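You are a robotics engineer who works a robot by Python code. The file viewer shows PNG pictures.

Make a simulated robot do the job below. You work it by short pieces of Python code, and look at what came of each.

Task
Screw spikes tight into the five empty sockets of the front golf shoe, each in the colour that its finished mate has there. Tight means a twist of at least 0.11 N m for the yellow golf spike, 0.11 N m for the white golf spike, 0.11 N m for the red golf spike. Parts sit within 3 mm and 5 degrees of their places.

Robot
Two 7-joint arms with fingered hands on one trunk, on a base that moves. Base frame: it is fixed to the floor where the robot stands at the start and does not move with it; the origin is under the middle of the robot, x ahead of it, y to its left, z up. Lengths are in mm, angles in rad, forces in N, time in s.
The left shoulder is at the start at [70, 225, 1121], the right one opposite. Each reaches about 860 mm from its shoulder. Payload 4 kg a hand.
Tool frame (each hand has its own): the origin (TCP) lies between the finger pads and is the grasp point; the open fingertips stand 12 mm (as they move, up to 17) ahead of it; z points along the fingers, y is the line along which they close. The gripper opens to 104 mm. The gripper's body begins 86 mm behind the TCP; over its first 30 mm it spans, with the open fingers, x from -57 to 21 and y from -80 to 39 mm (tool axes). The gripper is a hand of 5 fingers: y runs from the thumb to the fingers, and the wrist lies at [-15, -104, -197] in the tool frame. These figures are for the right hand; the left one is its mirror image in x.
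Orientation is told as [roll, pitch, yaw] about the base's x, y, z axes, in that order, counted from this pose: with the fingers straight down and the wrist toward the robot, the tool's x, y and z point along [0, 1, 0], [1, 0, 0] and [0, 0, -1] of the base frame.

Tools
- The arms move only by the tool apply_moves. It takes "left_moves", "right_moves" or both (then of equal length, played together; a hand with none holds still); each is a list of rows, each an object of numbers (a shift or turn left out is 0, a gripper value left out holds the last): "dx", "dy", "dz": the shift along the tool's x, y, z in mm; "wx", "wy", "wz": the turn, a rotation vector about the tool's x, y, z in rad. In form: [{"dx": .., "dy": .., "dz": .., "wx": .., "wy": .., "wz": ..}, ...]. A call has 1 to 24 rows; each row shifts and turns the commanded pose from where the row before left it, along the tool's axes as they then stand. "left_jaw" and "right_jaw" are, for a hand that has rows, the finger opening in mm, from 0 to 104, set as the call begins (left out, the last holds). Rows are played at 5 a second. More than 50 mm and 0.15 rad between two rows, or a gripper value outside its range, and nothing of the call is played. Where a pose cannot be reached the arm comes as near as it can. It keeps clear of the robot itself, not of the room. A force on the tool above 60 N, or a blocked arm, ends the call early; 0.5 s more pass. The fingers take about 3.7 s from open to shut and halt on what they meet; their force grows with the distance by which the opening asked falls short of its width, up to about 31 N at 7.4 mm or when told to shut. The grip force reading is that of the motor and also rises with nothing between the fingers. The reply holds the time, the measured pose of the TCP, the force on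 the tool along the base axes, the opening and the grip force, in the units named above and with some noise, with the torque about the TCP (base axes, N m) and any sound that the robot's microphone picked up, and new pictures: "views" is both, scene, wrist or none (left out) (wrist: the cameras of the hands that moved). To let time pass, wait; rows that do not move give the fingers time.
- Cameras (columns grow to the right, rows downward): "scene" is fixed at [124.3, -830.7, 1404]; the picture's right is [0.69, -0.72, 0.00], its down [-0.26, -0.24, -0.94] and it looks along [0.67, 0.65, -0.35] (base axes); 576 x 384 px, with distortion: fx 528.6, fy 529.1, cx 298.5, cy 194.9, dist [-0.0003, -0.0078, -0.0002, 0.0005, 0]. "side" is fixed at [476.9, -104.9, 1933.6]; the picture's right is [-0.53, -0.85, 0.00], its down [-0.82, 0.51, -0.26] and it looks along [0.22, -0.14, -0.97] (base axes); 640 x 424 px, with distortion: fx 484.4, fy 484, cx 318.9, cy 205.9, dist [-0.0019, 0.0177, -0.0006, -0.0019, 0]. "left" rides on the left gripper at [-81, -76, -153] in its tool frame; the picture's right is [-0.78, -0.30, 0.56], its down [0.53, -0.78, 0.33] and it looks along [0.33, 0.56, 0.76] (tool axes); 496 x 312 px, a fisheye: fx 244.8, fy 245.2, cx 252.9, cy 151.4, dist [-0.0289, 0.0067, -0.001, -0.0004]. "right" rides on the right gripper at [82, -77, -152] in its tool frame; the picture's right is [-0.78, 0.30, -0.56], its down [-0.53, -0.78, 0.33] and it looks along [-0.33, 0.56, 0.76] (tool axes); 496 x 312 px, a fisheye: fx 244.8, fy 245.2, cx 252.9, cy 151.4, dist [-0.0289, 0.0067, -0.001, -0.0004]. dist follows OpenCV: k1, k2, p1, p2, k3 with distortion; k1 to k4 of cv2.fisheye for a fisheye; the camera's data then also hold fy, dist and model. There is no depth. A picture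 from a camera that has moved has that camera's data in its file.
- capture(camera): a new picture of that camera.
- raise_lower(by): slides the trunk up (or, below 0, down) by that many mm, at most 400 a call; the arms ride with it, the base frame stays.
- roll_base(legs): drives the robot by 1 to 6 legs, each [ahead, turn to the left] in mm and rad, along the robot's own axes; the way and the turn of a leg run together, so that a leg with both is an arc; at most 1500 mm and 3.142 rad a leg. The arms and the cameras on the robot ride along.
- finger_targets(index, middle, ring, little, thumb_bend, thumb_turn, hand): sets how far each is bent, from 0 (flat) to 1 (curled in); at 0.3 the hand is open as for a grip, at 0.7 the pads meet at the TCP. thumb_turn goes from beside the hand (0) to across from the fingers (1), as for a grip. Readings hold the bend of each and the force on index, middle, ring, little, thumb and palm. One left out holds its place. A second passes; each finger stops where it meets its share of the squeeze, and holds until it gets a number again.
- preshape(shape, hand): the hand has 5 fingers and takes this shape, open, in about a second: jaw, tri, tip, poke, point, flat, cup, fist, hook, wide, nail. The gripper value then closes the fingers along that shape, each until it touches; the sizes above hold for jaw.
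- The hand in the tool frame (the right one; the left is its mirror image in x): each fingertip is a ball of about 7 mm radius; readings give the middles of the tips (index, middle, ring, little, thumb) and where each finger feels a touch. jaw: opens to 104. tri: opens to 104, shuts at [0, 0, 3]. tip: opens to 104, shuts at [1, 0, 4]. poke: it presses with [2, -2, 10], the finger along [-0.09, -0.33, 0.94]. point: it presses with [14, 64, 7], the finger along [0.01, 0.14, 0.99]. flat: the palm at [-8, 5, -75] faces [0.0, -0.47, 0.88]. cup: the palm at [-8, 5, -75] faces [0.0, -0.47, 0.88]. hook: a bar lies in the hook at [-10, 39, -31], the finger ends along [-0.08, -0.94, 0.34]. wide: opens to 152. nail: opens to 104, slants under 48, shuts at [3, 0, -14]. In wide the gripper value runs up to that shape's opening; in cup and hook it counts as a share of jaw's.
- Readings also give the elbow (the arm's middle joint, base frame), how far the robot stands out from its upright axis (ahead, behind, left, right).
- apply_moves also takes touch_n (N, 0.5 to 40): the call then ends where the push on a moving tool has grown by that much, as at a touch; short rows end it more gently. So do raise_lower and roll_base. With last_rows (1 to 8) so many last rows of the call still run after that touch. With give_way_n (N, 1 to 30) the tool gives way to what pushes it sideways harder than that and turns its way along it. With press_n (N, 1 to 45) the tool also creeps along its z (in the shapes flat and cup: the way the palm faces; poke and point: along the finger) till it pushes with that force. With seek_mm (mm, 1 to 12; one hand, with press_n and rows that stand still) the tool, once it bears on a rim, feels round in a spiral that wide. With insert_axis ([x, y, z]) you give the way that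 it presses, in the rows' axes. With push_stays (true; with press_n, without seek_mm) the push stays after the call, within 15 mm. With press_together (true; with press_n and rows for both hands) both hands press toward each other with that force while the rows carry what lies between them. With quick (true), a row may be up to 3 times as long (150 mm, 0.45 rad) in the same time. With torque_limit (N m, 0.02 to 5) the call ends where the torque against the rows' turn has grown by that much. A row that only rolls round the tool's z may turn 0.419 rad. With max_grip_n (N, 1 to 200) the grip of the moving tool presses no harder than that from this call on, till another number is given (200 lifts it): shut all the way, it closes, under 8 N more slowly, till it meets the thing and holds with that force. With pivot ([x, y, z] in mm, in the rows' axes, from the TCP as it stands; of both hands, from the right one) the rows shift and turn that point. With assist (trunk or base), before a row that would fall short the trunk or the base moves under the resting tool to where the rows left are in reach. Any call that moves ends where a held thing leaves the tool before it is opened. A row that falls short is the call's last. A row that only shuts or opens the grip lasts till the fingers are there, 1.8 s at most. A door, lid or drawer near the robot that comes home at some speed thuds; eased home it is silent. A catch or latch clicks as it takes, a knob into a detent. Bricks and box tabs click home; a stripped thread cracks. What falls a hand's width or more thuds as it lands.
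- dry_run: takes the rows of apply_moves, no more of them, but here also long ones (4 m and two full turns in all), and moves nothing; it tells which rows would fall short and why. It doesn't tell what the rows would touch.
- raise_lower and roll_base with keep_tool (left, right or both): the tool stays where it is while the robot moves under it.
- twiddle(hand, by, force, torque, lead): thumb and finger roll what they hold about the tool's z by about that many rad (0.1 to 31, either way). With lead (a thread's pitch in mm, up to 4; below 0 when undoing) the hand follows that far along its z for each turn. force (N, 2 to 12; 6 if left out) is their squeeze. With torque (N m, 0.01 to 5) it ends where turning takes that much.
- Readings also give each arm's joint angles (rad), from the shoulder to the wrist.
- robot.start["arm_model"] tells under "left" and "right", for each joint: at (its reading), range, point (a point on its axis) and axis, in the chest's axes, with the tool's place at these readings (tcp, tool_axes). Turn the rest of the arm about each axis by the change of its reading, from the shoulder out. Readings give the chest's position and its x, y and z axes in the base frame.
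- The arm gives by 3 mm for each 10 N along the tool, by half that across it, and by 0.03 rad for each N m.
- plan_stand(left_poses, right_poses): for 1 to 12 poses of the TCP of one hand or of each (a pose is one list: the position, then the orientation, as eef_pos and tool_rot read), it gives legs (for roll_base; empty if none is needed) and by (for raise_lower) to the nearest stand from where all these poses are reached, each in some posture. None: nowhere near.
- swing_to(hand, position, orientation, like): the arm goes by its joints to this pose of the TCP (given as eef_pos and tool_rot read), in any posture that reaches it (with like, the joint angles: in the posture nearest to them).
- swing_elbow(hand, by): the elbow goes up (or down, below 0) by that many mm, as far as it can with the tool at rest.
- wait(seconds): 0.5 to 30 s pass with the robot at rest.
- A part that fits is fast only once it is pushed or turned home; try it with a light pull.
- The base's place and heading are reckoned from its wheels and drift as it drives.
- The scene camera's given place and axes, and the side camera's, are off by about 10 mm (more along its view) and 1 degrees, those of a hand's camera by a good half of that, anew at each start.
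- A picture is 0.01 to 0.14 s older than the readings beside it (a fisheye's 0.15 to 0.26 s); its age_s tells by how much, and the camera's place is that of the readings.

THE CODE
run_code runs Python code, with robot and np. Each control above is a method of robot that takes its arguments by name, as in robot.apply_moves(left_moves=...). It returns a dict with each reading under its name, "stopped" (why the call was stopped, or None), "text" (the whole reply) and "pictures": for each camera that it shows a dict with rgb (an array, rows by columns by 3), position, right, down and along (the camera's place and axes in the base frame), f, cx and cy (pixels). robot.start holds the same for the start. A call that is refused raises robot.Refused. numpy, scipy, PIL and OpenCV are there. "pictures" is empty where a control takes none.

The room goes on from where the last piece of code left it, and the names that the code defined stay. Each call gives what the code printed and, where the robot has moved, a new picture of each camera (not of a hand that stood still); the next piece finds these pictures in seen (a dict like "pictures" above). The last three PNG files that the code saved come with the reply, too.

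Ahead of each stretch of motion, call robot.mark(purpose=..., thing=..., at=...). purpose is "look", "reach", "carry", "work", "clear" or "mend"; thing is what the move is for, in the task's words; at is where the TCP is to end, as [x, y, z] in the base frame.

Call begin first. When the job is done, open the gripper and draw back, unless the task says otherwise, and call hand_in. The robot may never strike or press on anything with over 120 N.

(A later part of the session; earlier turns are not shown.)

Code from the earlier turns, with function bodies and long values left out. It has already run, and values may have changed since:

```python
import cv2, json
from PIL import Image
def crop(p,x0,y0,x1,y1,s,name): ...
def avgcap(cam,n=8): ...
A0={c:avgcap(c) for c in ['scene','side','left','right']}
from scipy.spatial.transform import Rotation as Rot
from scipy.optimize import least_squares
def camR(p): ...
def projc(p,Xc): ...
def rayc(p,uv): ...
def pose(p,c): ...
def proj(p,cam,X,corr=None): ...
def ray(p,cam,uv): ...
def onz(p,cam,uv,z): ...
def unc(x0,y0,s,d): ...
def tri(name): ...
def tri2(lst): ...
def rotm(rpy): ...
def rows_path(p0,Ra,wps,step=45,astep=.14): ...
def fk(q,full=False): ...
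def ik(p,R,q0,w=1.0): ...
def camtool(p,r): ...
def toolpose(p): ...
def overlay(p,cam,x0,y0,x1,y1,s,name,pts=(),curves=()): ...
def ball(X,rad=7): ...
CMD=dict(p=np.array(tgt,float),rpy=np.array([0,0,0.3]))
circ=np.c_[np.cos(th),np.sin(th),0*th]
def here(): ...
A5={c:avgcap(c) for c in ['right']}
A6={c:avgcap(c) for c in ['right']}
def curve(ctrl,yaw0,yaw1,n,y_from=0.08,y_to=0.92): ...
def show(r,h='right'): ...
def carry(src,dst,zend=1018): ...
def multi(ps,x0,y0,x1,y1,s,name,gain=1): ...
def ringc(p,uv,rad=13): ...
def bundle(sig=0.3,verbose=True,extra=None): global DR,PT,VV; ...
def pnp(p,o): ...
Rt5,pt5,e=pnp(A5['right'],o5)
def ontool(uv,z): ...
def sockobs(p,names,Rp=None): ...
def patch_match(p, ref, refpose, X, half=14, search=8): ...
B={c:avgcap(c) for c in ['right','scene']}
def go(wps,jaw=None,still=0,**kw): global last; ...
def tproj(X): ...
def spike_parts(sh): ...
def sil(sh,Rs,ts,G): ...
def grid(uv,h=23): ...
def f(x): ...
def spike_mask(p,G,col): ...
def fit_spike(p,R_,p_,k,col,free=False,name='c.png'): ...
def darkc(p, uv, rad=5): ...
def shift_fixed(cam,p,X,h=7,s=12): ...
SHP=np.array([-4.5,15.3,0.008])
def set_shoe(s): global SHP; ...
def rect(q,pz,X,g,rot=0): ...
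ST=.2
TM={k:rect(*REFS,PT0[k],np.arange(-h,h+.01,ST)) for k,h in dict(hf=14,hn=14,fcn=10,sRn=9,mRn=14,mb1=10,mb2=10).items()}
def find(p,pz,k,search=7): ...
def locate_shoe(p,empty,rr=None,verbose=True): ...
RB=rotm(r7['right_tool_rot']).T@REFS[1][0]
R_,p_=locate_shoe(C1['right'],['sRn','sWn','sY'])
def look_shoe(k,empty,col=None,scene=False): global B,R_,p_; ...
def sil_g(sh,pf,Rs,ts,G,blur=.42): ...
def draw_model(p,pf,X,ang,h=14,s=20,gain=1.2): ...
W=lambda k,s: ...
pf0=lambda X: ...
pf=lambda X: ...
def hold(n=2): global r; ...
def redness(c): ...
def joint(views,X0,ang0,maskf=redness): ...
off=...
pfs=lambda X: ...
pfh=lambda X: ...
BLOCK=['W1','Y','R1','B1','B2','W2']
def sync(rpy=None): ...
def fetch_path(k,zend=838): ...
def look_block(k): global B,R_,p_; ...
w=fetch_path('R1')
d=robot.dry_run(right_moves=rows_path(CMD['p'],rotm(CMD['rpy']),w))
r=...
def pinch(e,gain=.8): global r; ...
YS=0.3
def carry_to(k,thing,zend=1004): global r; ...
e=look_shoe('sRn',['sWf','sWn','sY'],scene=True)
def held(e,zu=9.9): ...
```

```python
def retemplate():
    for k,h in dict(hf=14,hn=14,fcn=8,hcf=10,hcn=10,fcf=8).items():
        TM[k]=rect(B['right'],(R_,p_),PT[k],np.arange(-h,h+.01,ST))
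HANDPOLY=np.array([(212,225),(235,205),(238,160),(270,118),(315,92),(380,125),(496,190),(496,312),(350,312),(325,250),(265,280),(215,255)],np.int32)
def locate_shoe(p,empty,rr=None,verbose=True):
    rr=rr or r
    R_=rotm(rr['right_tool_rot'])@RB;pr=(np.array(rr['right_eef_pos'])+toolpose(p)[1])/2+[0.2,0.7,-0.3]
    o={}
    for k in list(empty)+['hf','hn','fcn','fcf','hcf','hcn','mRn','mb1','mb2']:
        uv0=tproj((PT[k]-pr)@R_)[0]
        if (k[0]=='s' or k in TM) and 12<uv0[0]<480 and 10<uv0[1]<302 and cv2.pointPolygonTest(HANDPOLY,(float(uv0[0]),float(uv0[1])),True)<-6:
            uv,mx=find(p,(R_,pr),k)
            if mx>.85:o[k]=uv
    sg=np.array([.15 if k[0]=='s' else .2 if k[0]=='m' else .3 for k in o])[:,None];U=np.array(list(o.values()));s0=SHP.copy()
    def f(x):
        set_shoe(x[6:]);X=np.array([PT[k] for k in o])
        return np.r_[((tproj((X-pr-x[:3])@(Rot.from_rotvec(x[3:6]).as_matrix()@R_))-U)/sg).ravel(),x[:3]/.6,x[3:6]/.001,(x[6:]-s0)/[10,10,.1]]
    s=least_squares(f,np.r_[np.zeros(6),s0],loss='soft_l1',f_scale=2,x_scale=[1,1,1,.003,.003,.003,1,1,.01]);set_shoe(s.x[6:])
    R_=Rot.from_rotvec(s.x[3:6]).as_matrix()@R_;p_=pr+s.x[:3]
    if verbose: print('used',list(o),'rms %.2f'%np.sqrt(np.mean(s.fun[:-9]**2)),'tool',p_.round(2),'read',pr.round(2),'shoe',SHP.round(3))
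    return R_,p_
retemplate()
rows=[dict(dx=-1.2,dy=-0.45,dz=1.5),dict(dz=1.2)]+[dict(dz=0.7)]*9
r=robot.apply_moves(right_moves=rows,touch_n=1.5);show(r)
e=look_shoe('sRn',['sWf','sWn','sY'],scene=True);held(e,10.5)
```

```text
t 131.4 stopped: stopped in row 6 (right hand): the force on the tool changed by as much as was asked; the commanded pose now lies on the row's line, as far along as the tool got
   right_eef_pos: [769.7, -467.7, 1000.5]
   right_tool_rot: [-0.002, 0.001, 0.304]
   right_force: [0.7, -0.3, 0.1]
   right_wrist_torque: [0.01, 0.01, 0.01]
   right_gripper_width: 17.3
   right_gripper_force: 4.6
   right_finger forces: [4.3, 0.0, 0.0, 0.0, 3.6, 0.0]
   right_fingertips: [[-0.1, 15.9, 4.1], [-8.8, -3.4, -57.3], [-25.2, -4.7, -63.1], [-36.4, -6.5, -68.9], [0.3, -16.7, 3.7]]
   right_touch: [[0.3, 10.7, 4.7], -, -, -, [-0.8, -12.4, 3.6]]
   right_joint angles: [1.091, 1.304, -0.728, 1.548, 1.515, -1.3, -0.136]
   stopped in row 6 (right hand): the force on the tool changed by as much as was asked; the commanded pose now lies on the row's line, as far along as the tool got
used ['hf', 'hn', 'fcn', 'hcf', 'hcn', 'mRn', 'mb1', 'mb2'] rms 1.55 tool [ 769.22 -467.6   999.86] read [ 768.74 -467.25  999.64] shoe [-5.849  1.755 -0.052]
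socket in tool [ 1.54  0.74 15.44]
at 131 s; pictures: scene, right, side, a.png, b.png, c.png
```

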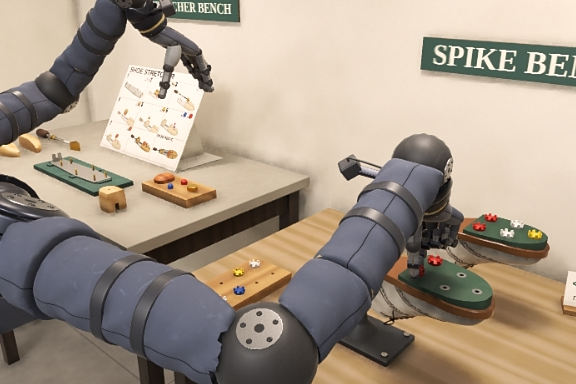

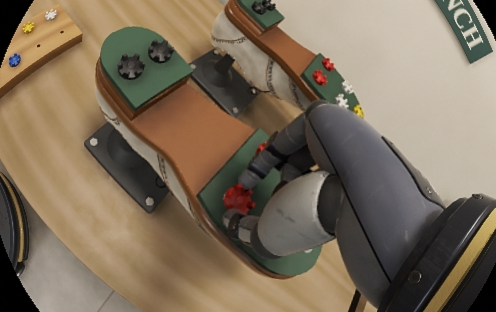

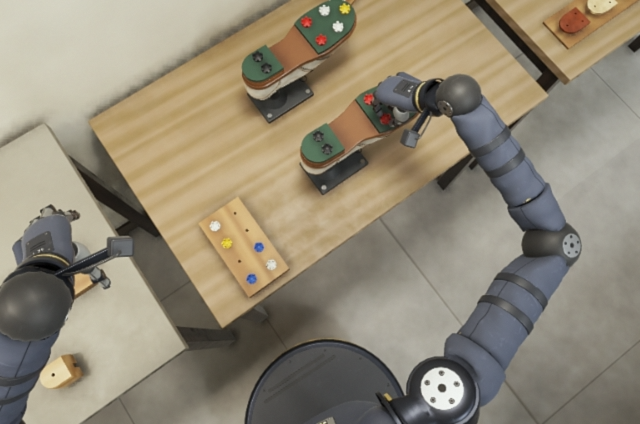

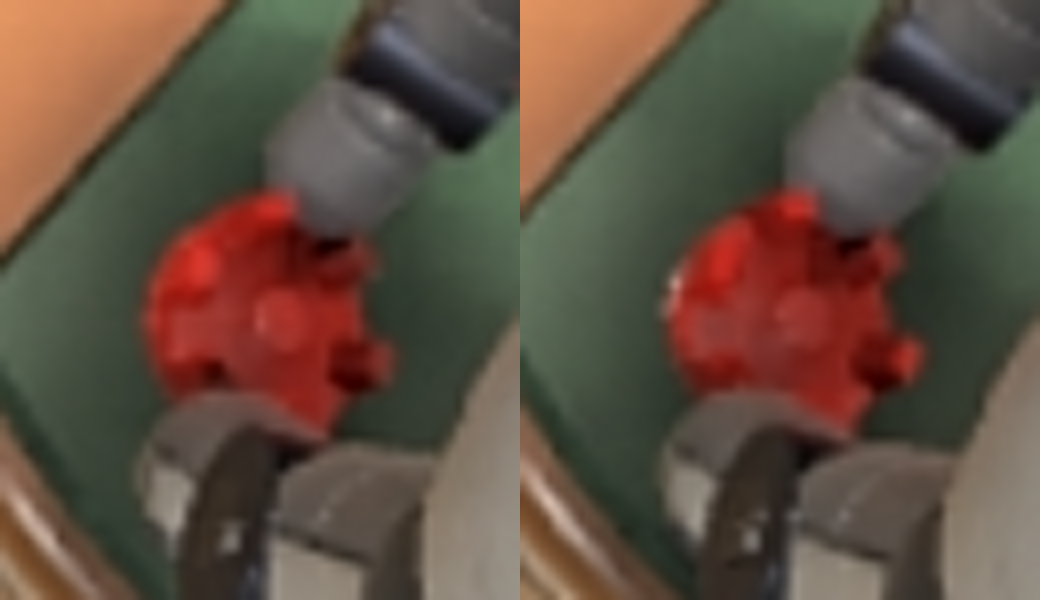

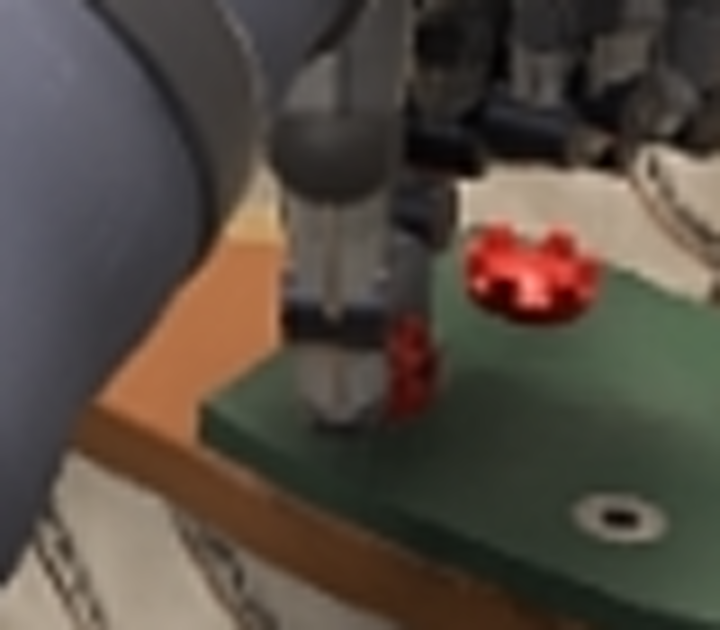

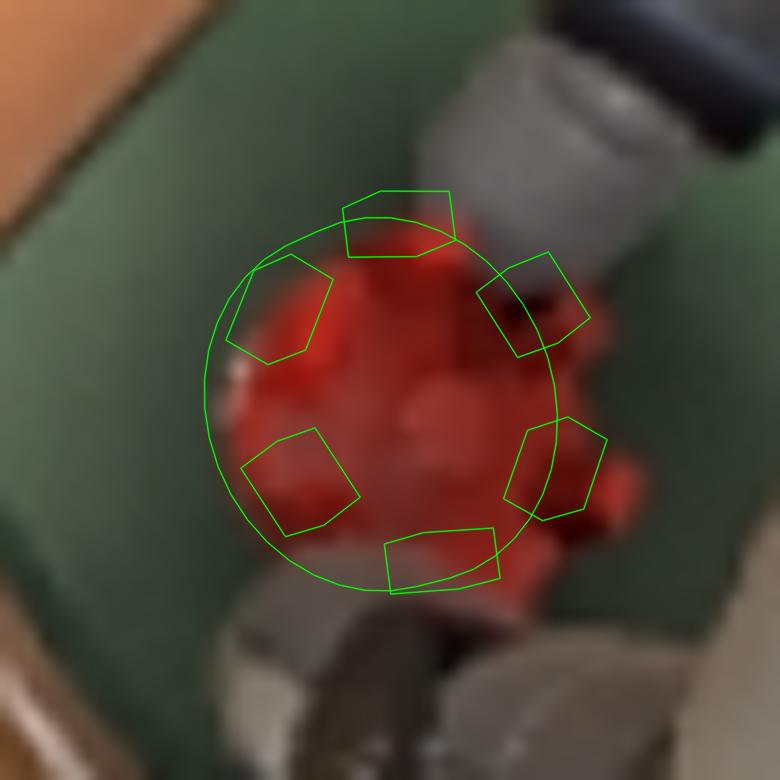

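```python
robot.mark(purpose='work',thing='red golf spike',at=[769.5,-465.8,994.5])
r=robot.apply_moves(right_moves=[dict(dx=0.75,dy=0.25)]*3+[{}]*4,press_n=2); show(r)
e=look_shoe('sRn',['sWf','sWn','sY'],scene=True);held(e,10.2)
```

```text
t 133.3 stopped: None
   right_eef_pos: [767.6, -465.4, 999.6]
   right_tool_rot: [-0.002, 0.001, 0.304]
   right_force: [2.0, 0.3, 3.1]
   right_mean force: [1.02, -0.39, 1.52]
   right_wrist_torque: [0.02, -0.02, 0.02]
   right_gripper_width: 17.2
   right_gripper_force: 7.0
   right_finger forces: [5.1, 0.1, 0.0, 0.0, 3.9, 0.1]
   right_fingertips: [[0.3, 15.8, 5.2], [-8.8, -3.4, -57.3], [-25.1, -4.3, -63.9], [-36.4, -6.5, -68.9], [0.8, -17.3, 2.2]]
   right_touch: [[-0.3, 12.4, 3.4], -, -, -, [-1.3, -11.5, 3.0]]
   right_joint angles: [1.087, 1.304, -0.73, 1.557, 1.513, -1.297, -0.127]
used ['hf', 'hn', 'fcn', 'hcf', 'hcn', 'mRn', 'mb2'] rms 1.44 tool [ 768.37 -465.35  999.28] read [ 768.42 -464.59  999.11] shoe [-6.092  2.031 -0.05 ]
socket in tool [-0.58  0.72 14.86]
at 133 s; pictures: scene, side, a.png, b.png, c.png
```

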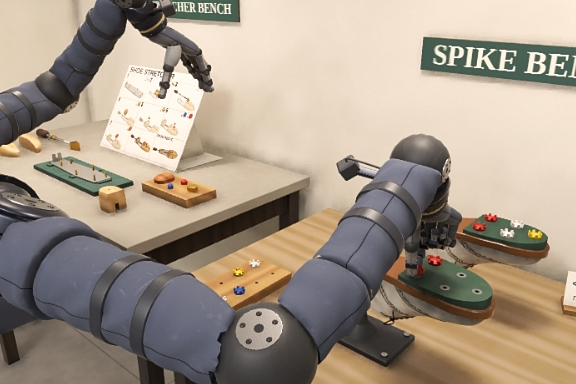

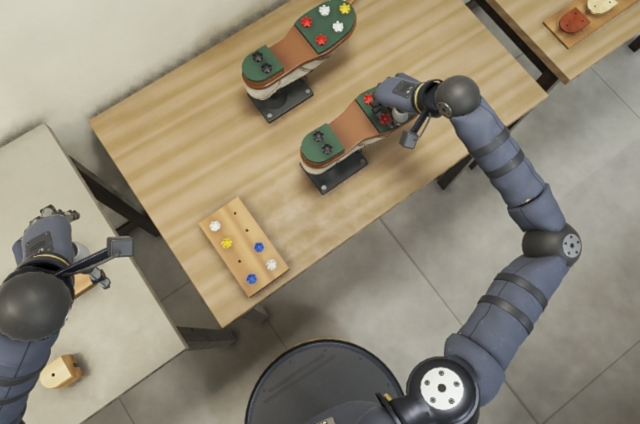

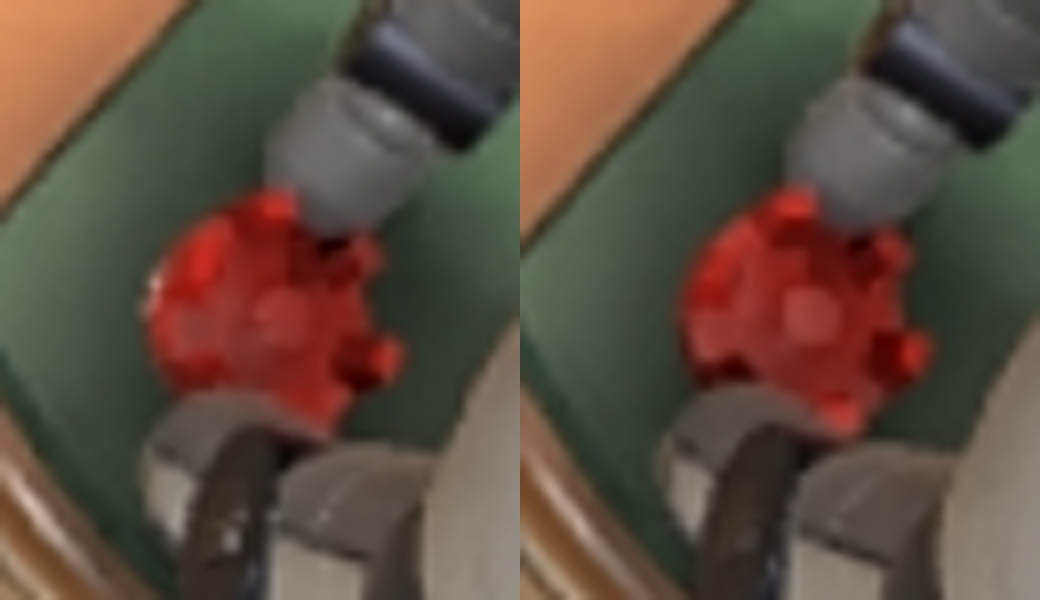

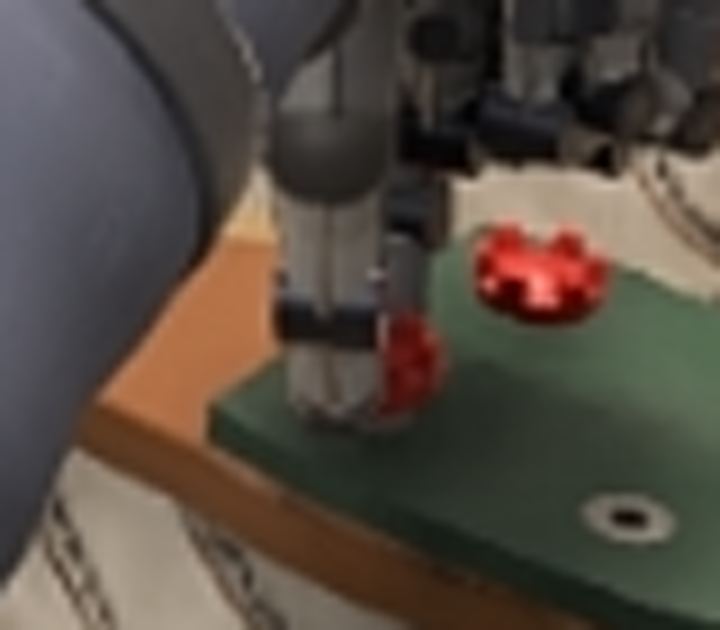

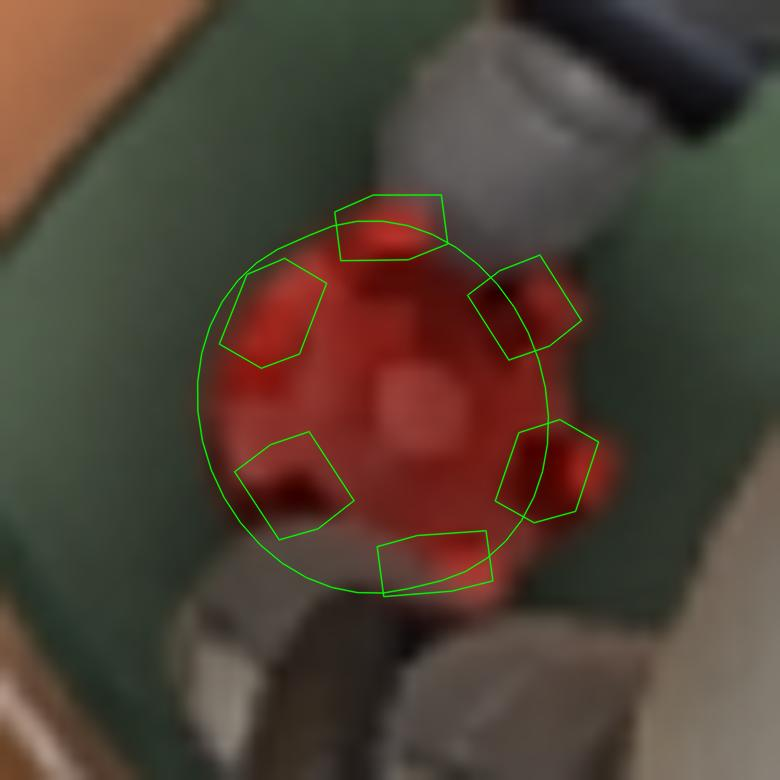

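```python
B=dict(right=avgcap('right',12),scene=avgcap('scene',12),side=avgcap('side',12))
multi([A6['right'],B['right']],218,178,262,222,16,'a.png',1.6)
u,v=proj(A0['scene'],'scene',PT['sRn'])[0].round().astype(int)
pfs=lambda X:proj(A0['scene'],'scene',X)+off
off=np.mean([darkc(B['scene'],proj(A0['scene'],'scene',PT[k])[0])-proj(A0['scene'],'scene',PT[k])[0] for k in('sWn','sY')],0);print(off)
overlay(dict(rgb=np.clip(B['scene']['rgbf']*1.7,0,255).astype(np.uint8)),'scene',u-20,v-22,u+20,v+12,24,'b.png',curves=[pfs(PT['sRn']+7*circ),pfs(PT['sRn']+[0,0,5]+11*circ)])
u,v=proj(A0['side'],'side',PT['sRn'])[0].round().astype(int)
overlay(B['side'],'side',u-25,v-30,u+20,v+15,20,'c.png',curves=[proj(A0['side'],'side',PT['sRn']+[0,0,9]+11*circ),proj(A0['side'],'side',PT['sRf']+[0,0,4]+11*circ)])
```

```text
[ 0.33886097 -0.29300724]
at 133 s; pictures: a.png, b.png, c.png
```

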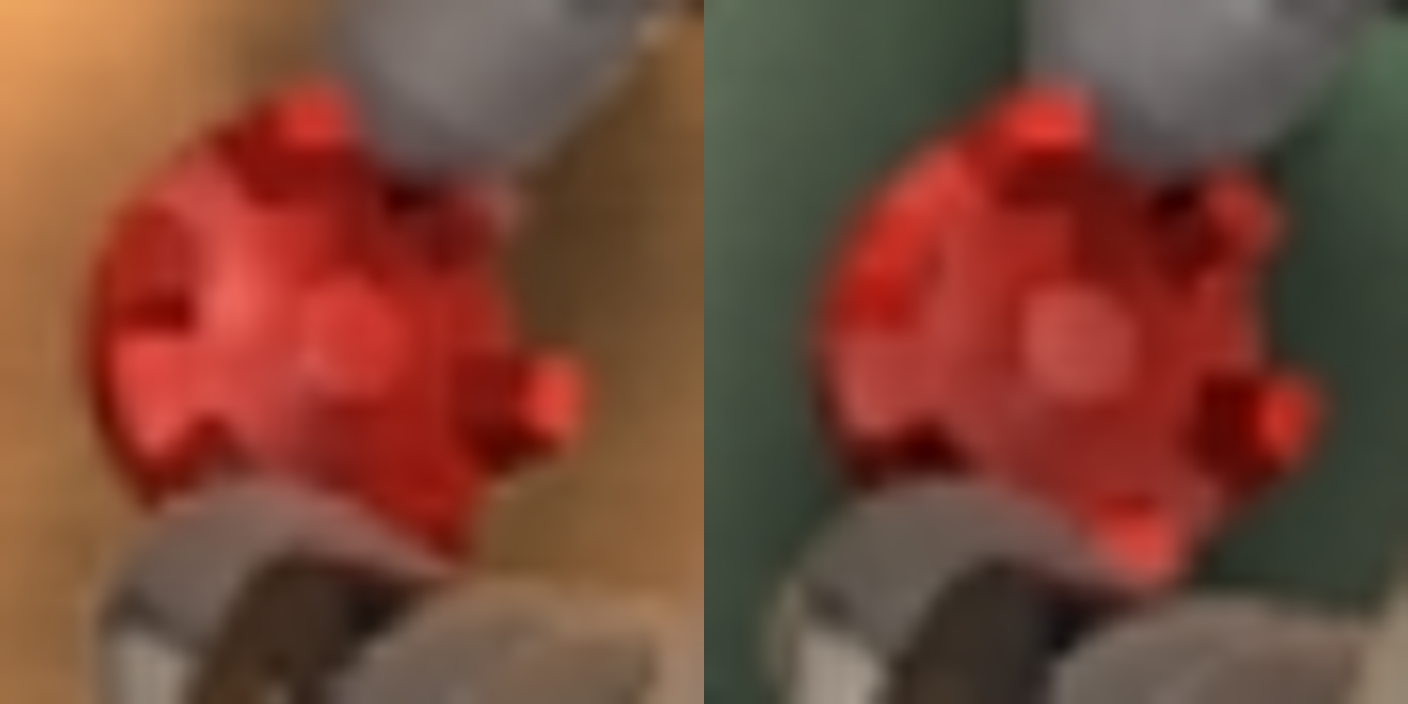

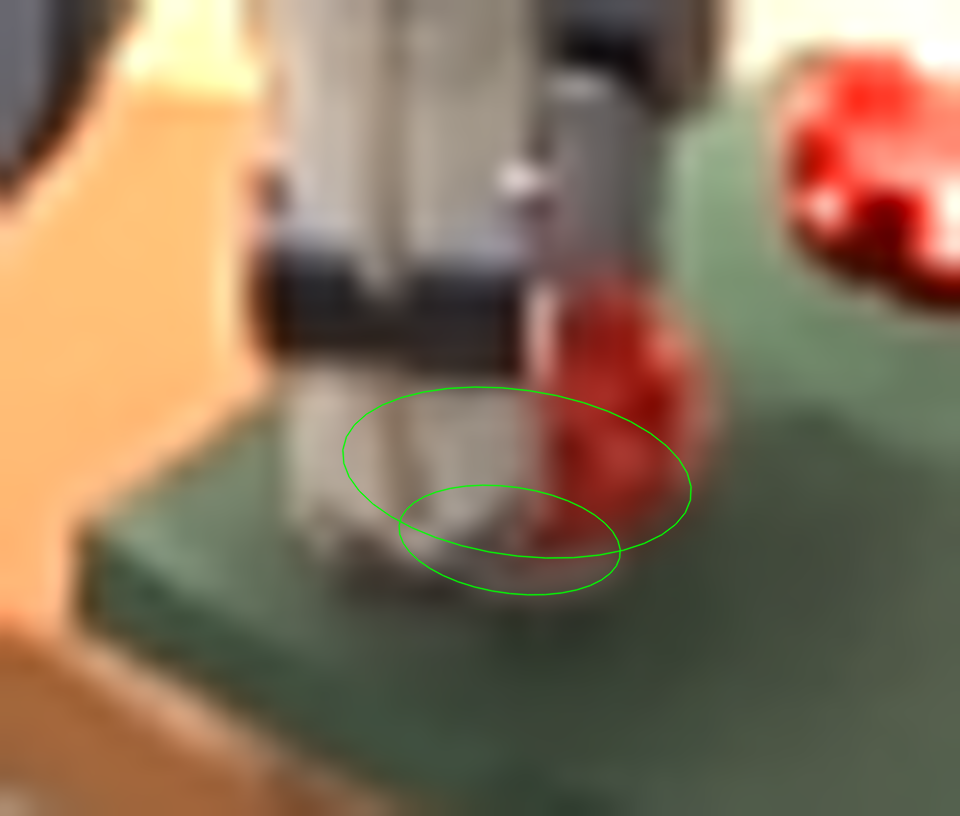

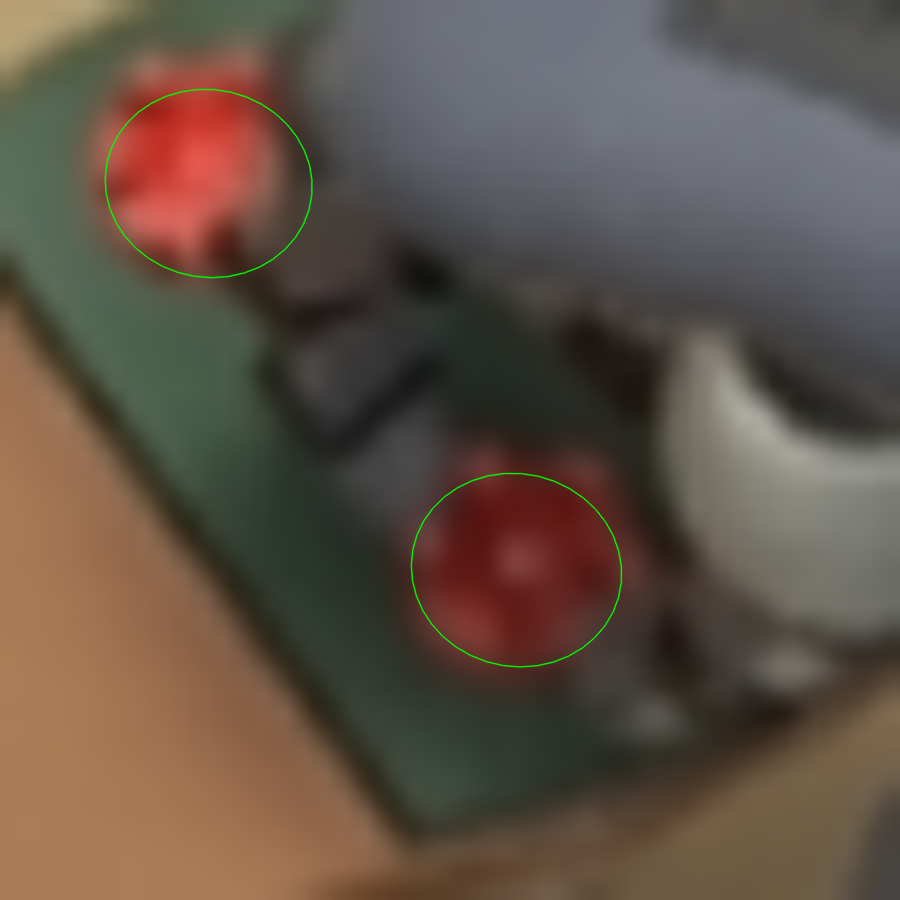

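```python
robot.mark(purpose='mend',thing='red golf spike',at=[769.3,-465.5,997])
r=robot.apply_moves(right_moves=[dict(dx=-0.75)]*3+[{}]*2,press_n=2); show(r)
e=look_shoe('sRn',['sWf','sWn','sY'],scene=True)
multi([A6['right'],B['right']],218,178,262,222,16,'c.png',1.6)
```

```text
t 134.8 stopped: None
   right_eef_pos: [769.7, -467.6, 999.0]
   right_tool_rot: [-0.002, 0.003, 0.304]
   right_force: [-0.8, 0.8, 0.7]
   right_mean force: [-0.25, 0.24, 1.98]
   right_wrist_torque: [0.0, -0.01, 0.01]
   right_gripper_width: 18.5
   right_gripper_force: 5.5
   right_finger forces: [8.6, 0.0, 0.0, 0.1, 8.6, 0.0]
   right_fingertips: [[0.1, 14.4, 2.6], [-8.2, -1.9, -58.3], [-24.1, -4.5, -64.8], [-37.2, -6.3, -69.6], [0.8, -17.3, 2.2]]
   right_touch: [[-1.0, 11.1, 3.9], -, -, -, [-1.0, -12.9, 2.4]]
   right_joint angles: [1.089, 1.3, -0.728, 1.546, 1.513, -1.3, -0.136]
used ['hf', 'hn', 'fcn', 'hcf', 'hcn', 'mRn', 'mb1', 'mb2'] rms 1.51 tool [ 770.1  -467.45  999.21] read [ 769.73 -467.31  998.79] shoe [-5.282  1.541 -0.052]
socket in tool [ 1.27  0.35 14.79]
at 135 s; pictures: scene, side, a.png, b.png, c.png
```

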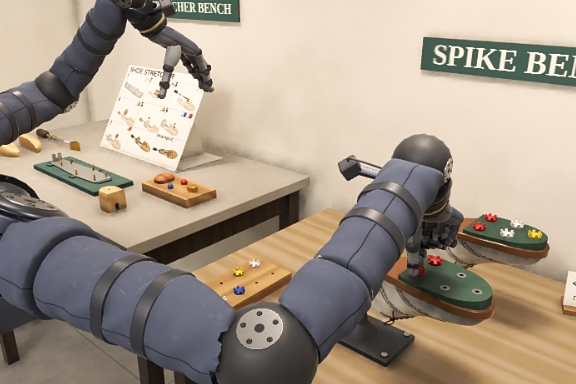

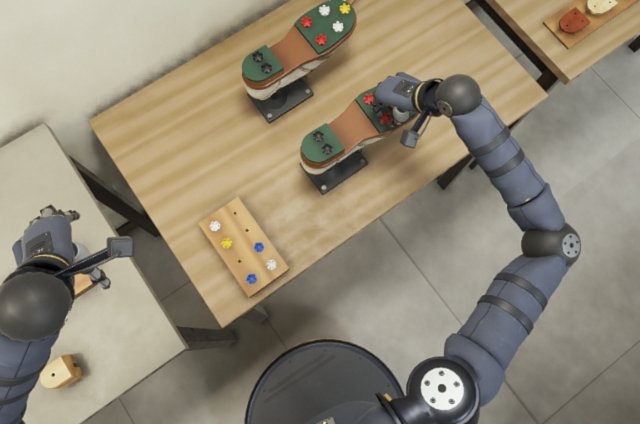

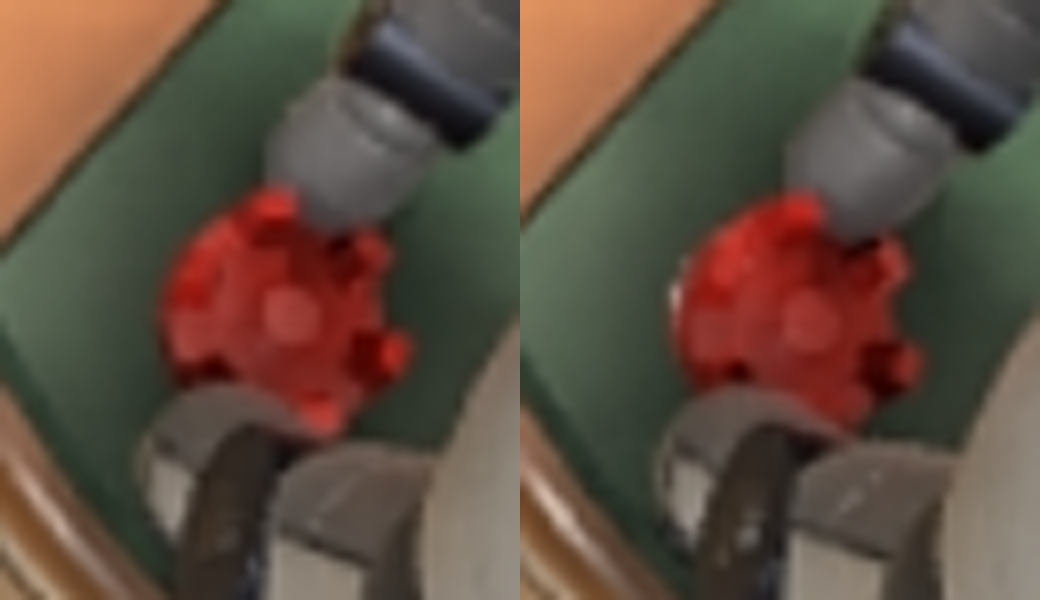

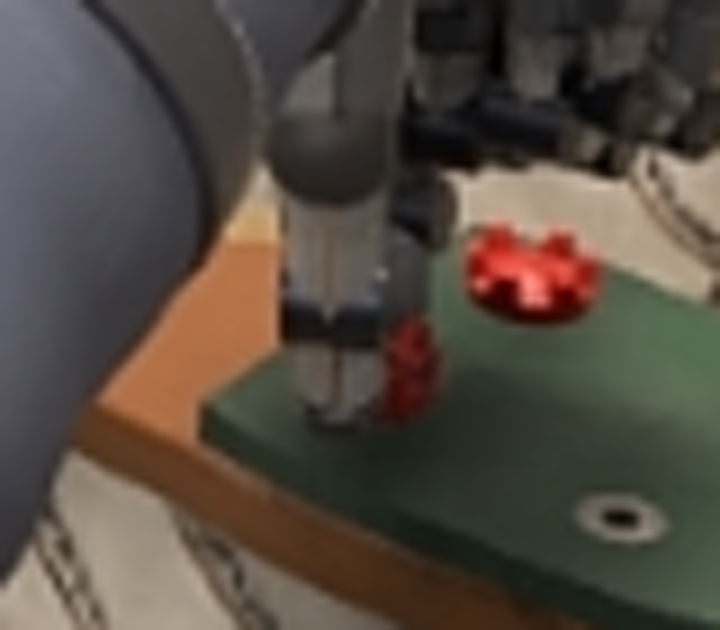

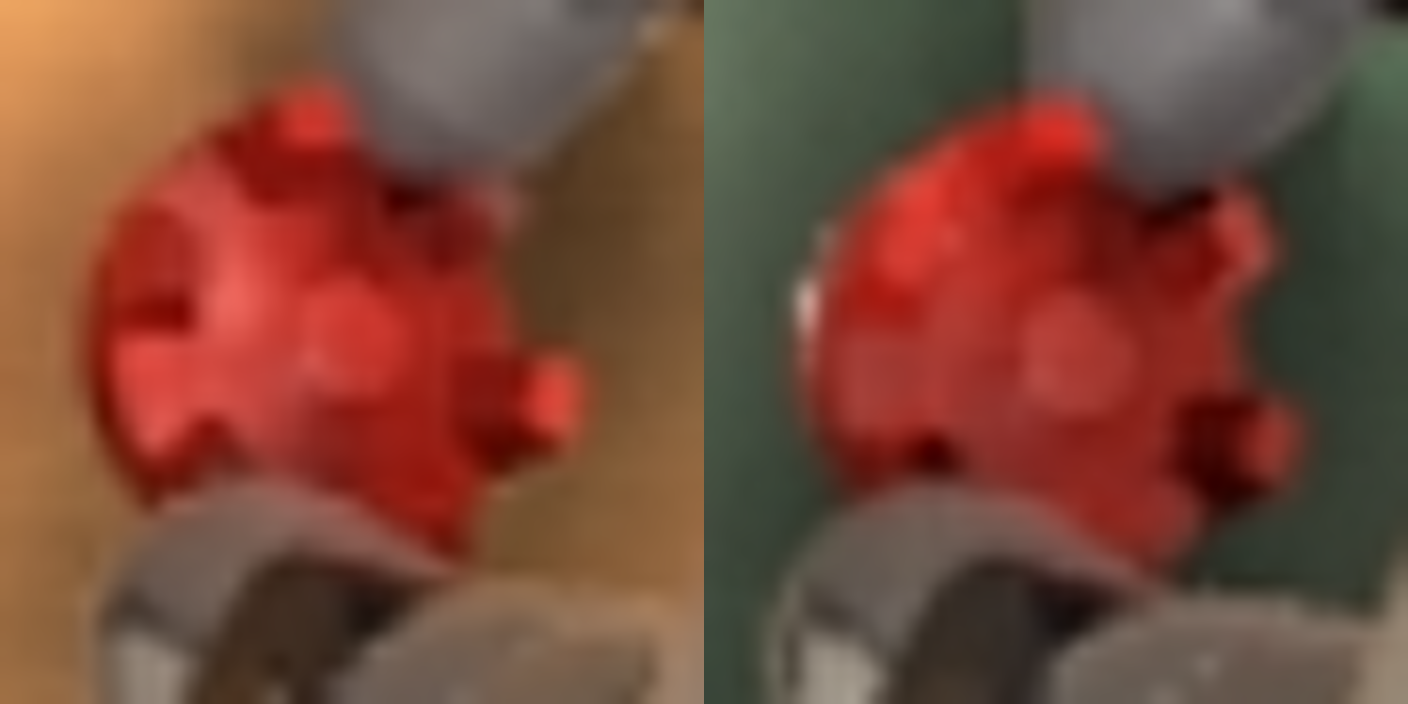

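```python
uv=tproj(e+7*circ);print(uv[np.argmin(uv[:,0])])
r=robot.apply_moves(right_moves=[dict(dz=-1.8),dict(dx=1.1,dy=0.6,dz=-0.3),dict(dx=1.1,dy=0.5),{},{}]); show(r)
e=look_shoe('sRn',['sWf','sWn','sY']);held(e,9.3)
```

```text
[223.42248676 198.08585609]
t 136.0 stopped: None
   right_eef_pos: [770.5, -465.9, 1000.6]
   right_tool_rot: [-0.002, 0.001, 0.304]
   right_force: [0.5, 0.1, 0.3]
   right_mean force: [-0.17, -0.19, -0.23]
   right_wrist_torque: [0.01, 0.01, 0.04]
   right_gripper_width: 19.1
   right_gripper_force: 4.1
   right_finger forces: [3.8, 0.1, 0.0, 0.1, 3.7, 0.0]
   right_fingertips: [[0.1, 14.4, 2.6], [-8.0, -2.1, -57.1], [-24.7, -5.3, -63.7], [-36.1, -5.8, -68.7], [0.7, -17.8, 3.1]]
   right_touch: [[-1.5, 9.9, 4.7], -, -, -, [-1.6, -11.9, 3.6]]
   right_joint angles: [1.094, 1.297, -0.728, 1.548, 1.51, -1.307, -0.129]
used ['hf', 'hn', 'fcn', 'hcf', 'hcn', 'mRn', 'mb1', 'mb2'] rms 0.71 tool [ 770.42 -466.01 1000.68] read [ 770.31 -465.45 1000.53] shoe [-5.633  1.443 -0.052]
socket in tool [ 0.03 -0.76 16.26]
at 136 s; pictures: scene, side, a.png, c.png
```

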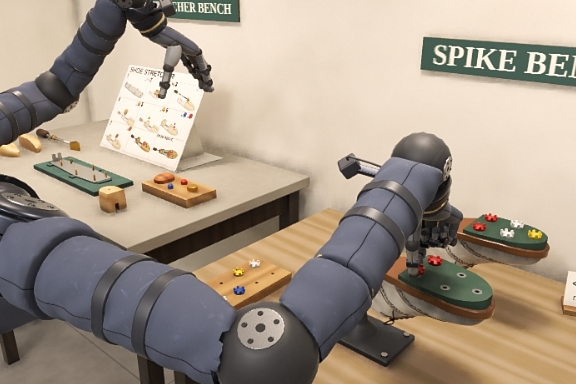

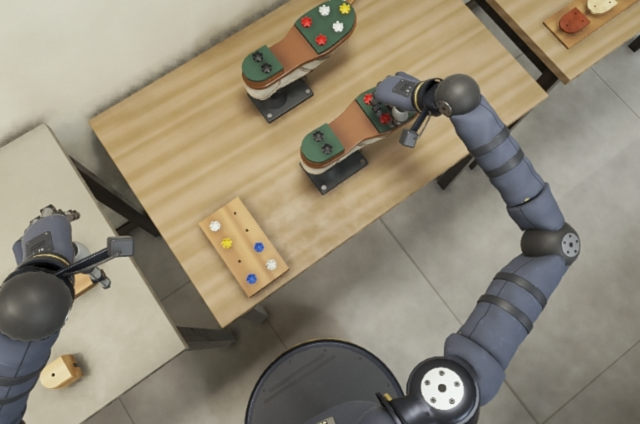

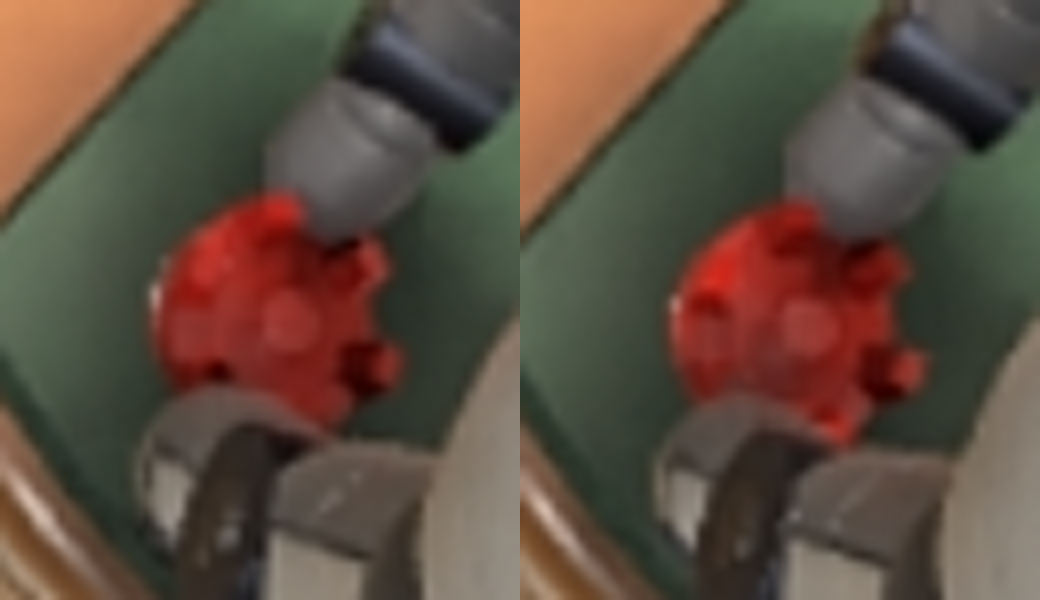

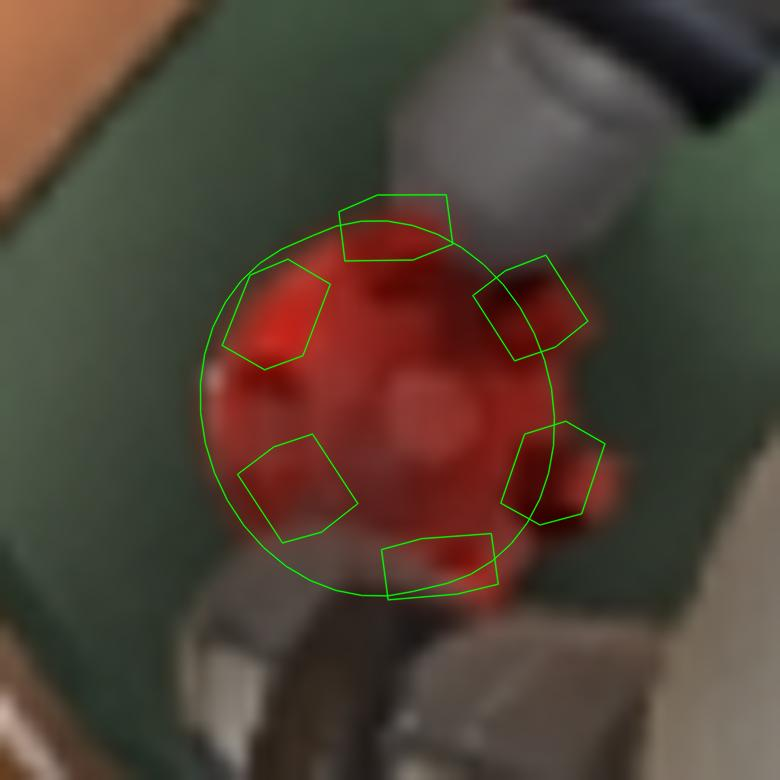

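```python
r=robot.apply_moves(right_moves=[dict(dx=1.1,dy=0.3),{}]+[dict(dz=0.6)]*10,touch_n=2); show(r)
e=look_shoe('sRn',['sWf','sWn','sY'],scene=True);held(e,9.2)
```

```text
t 138.4 stopped: stopped in row 9 (right hand): the force on the tool changed by as much as was asked; the commanded pose now lies on the row's line, as far along as the tool got
   right_eef_pos: [768.8, -465.4, 998.0]
   right_tool_rot: [-0.002, 0.003, 0.304]
   right_force: [0.4, 0.0, 0.6]
   right_wrist_torque: [0.0, 0.03, -0.01]
   right_gripper_width: 19.2
   right_gripper_force: 4.8
   right_finger forces: [3.7, 0.0, 0.0, 0.1, 3.6, 0.0]
   right_fingertips: [[0.3, 15.9, 3.5], [-8.0, -1.7, -56.4], [-24.7, -5.3, -63.7], [-36.1, -5.8, -68.7], [0.5, -16.9, 3.9]]
   right_touch: [[-0.1, 10.1, 4.1], -, -, -, [-1.6, -11.0, 4.0]]
   right_joint angles: [1.086, 1.299, -0.728, 1.555, 1.508, -1.299, -0.126]
   stopped in row 9 (right hand): the force on the tool changed by as much as was asked; the commanded pose now lies on the row's line, as far along as the tool got
used ['hf', 'hn', 'fcn', 'hcf', 'hcn', 'mRn', 'mb2'] rms 1.13 tool [ 769.62 -464.46  997.45] read [ 769.23 -464.79  996.94] shoe [-6.266  1.45  -0.049]
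socket in tool [-1.58 -1.07 13.03]
at 138 s; pictures: scene, right, side, a.png, b.png, c.png
```

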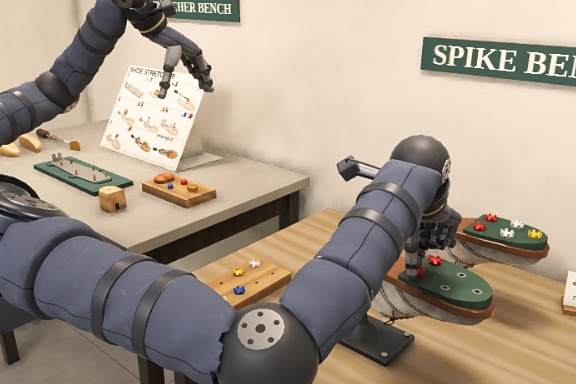

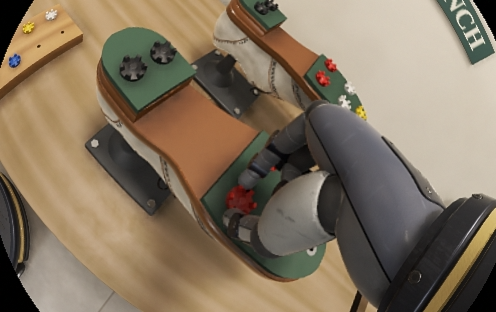

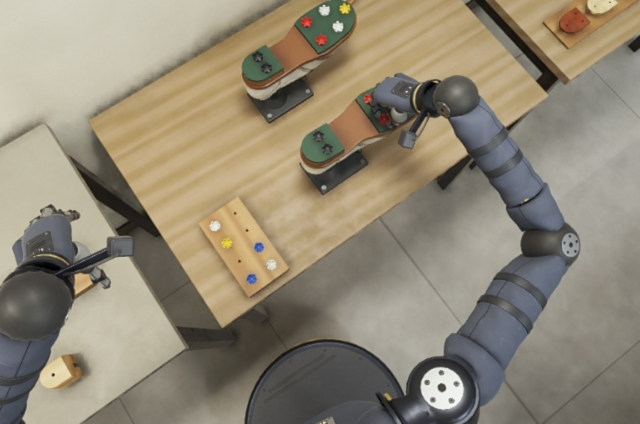

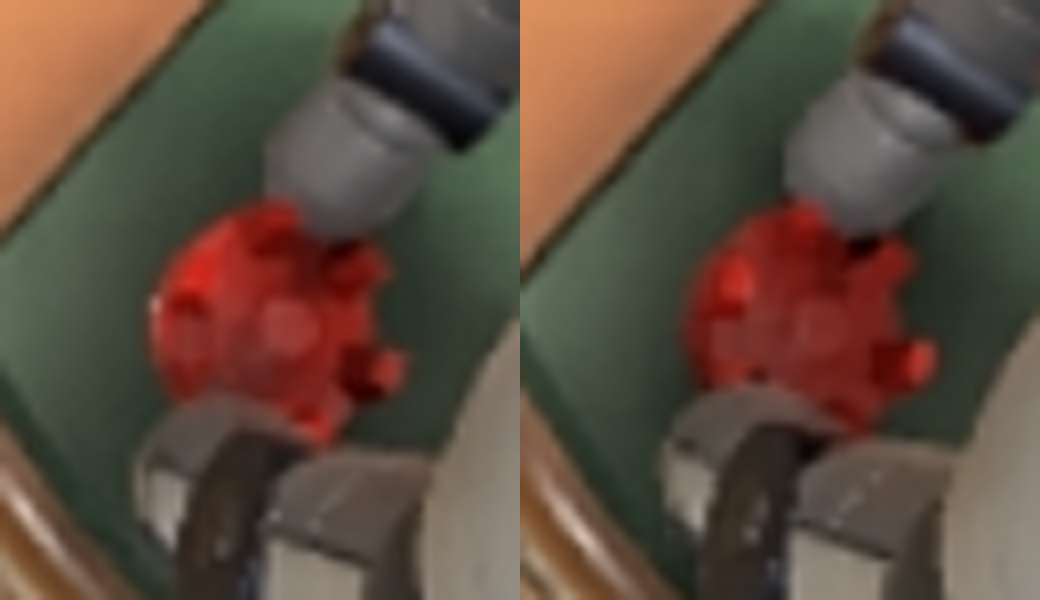

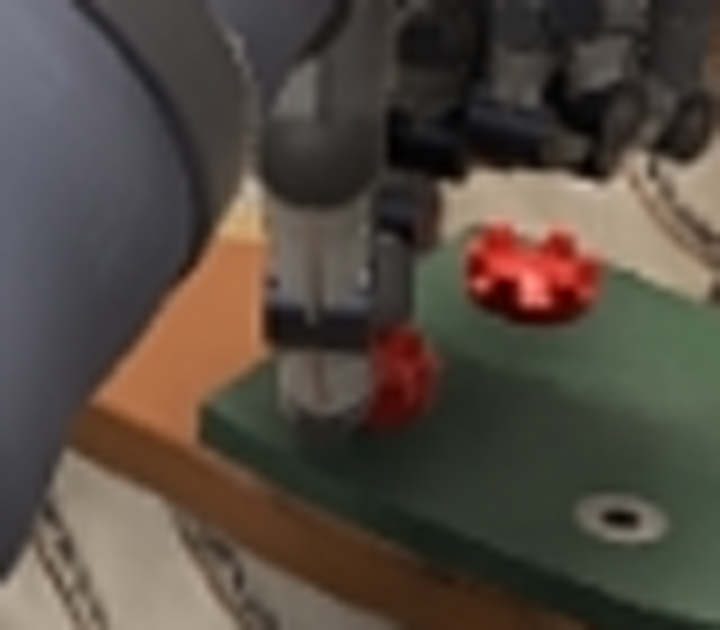

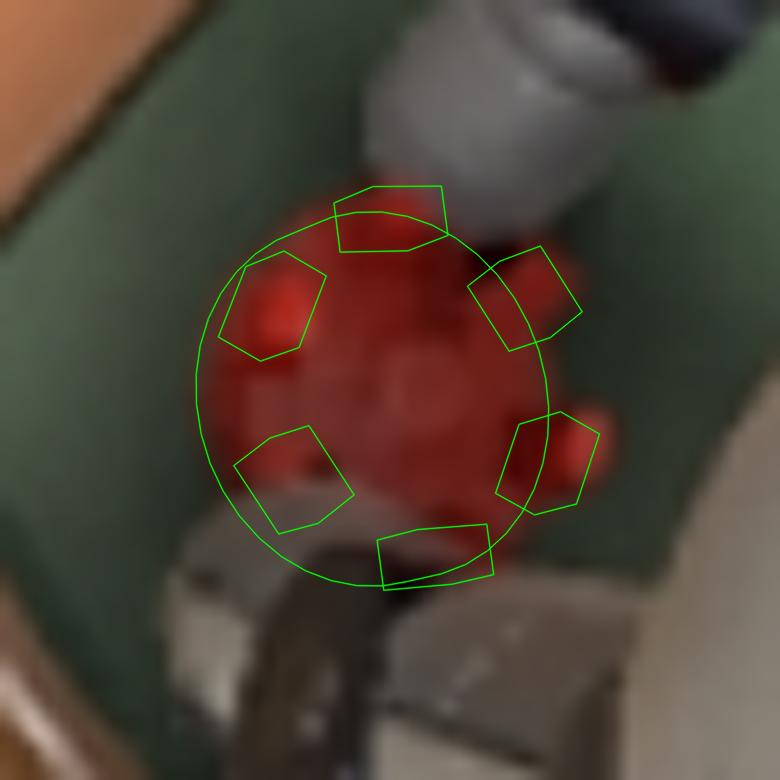

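```python
robot.mark(purpose='work',thing='red golf spike',at=[769.3,-466,994.5])
r=robot.apply_moves(right_moves=[dict(dz=0.6),dict(dz=0.6),{}]); show(r)
r=robot.twiddle(hand='right',by=3.2,force=5,lead=1.2); show(r)
e=look_shoe('sRn',['sWf','sWn','sY'],'R',scene=True)
```

```text
t 139.0 stopped: None
   right_eef_pos: [768.6, -465.1, 997.8]
   right_tool_rot: [-0.002, 0.003, 0.304]
   right_force: [1.2, -0.3, -0.4]
   right_wrist_torque: [-0.04, 0.05, 0.0]
   right_gripper_width: 19.2
   right_gripper_force: 4.6
   right_finger forces: [3.7, 0.0, 0.0, 0.1, 3.5, 0.0]
   right_fingertips: [[0.3, 15.9, 3.5], [-8.0, -1.7, -56.4], [-24.7, -5.3, -63.7], [-36.1, -5.8, -68.7], [0.5, -16.9, 3.9]]
   right_touch: [[-1.2, 10.9, 3.8], -, -, -, [-1.2, -11.3, 2.5]]
   right_joint angles: [1.084, 1.3, -0.728, 1.559, 1.508, -1.295, -0.122]
t 151.8 stopped: None
   right_eef_pos: [769.9, -464.7, 995.1]
   right_tool_rot: [-0.002, 0.001, 0.304]
   right_force: [-0.2, -0.4, -1.0]
   right_wrist_torque: [-0.04, 0.01, 0.0]
   right_gripper_width: 24.8
   right_gripper_force: 0.1
   right_finger forces: [0.0, 0.0, 0.1, 0.0, 0.0, 0.0]
   right_fingertips: [[9.4, 17.9, 4.4], [-7.5, -3.5, -49.6], [-25.4, -5.2, -58.4], [-35.7, -6.6, -64.1], [-8.1, -19.0, 3.1]]
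   right_joint angles: [1.079, 1.302, -0.73, 1.559, 1.51, -1.292, -0.126]
   fingers rolled: 3.211
   strokes: 6
used ['hf', 'hn', 'fcn', 'hcf', 'hcn', 'mRn', 'mb2'] rms 2.14 tool [ 769.47 -464.2   995.96] read [ 769.57 -464.14  995.1 ] shoe [-5.488  2.21  -0.049]
socket in tool [-1.41 -0.06 11.54]
sRn gap 3.93 leg angle 28.7 tilt [-0. -0.] xy [-0.07 -0.02] cost 21.8
at 152 s; pictures: scene, right, side, a.png, b.png, c.png
```

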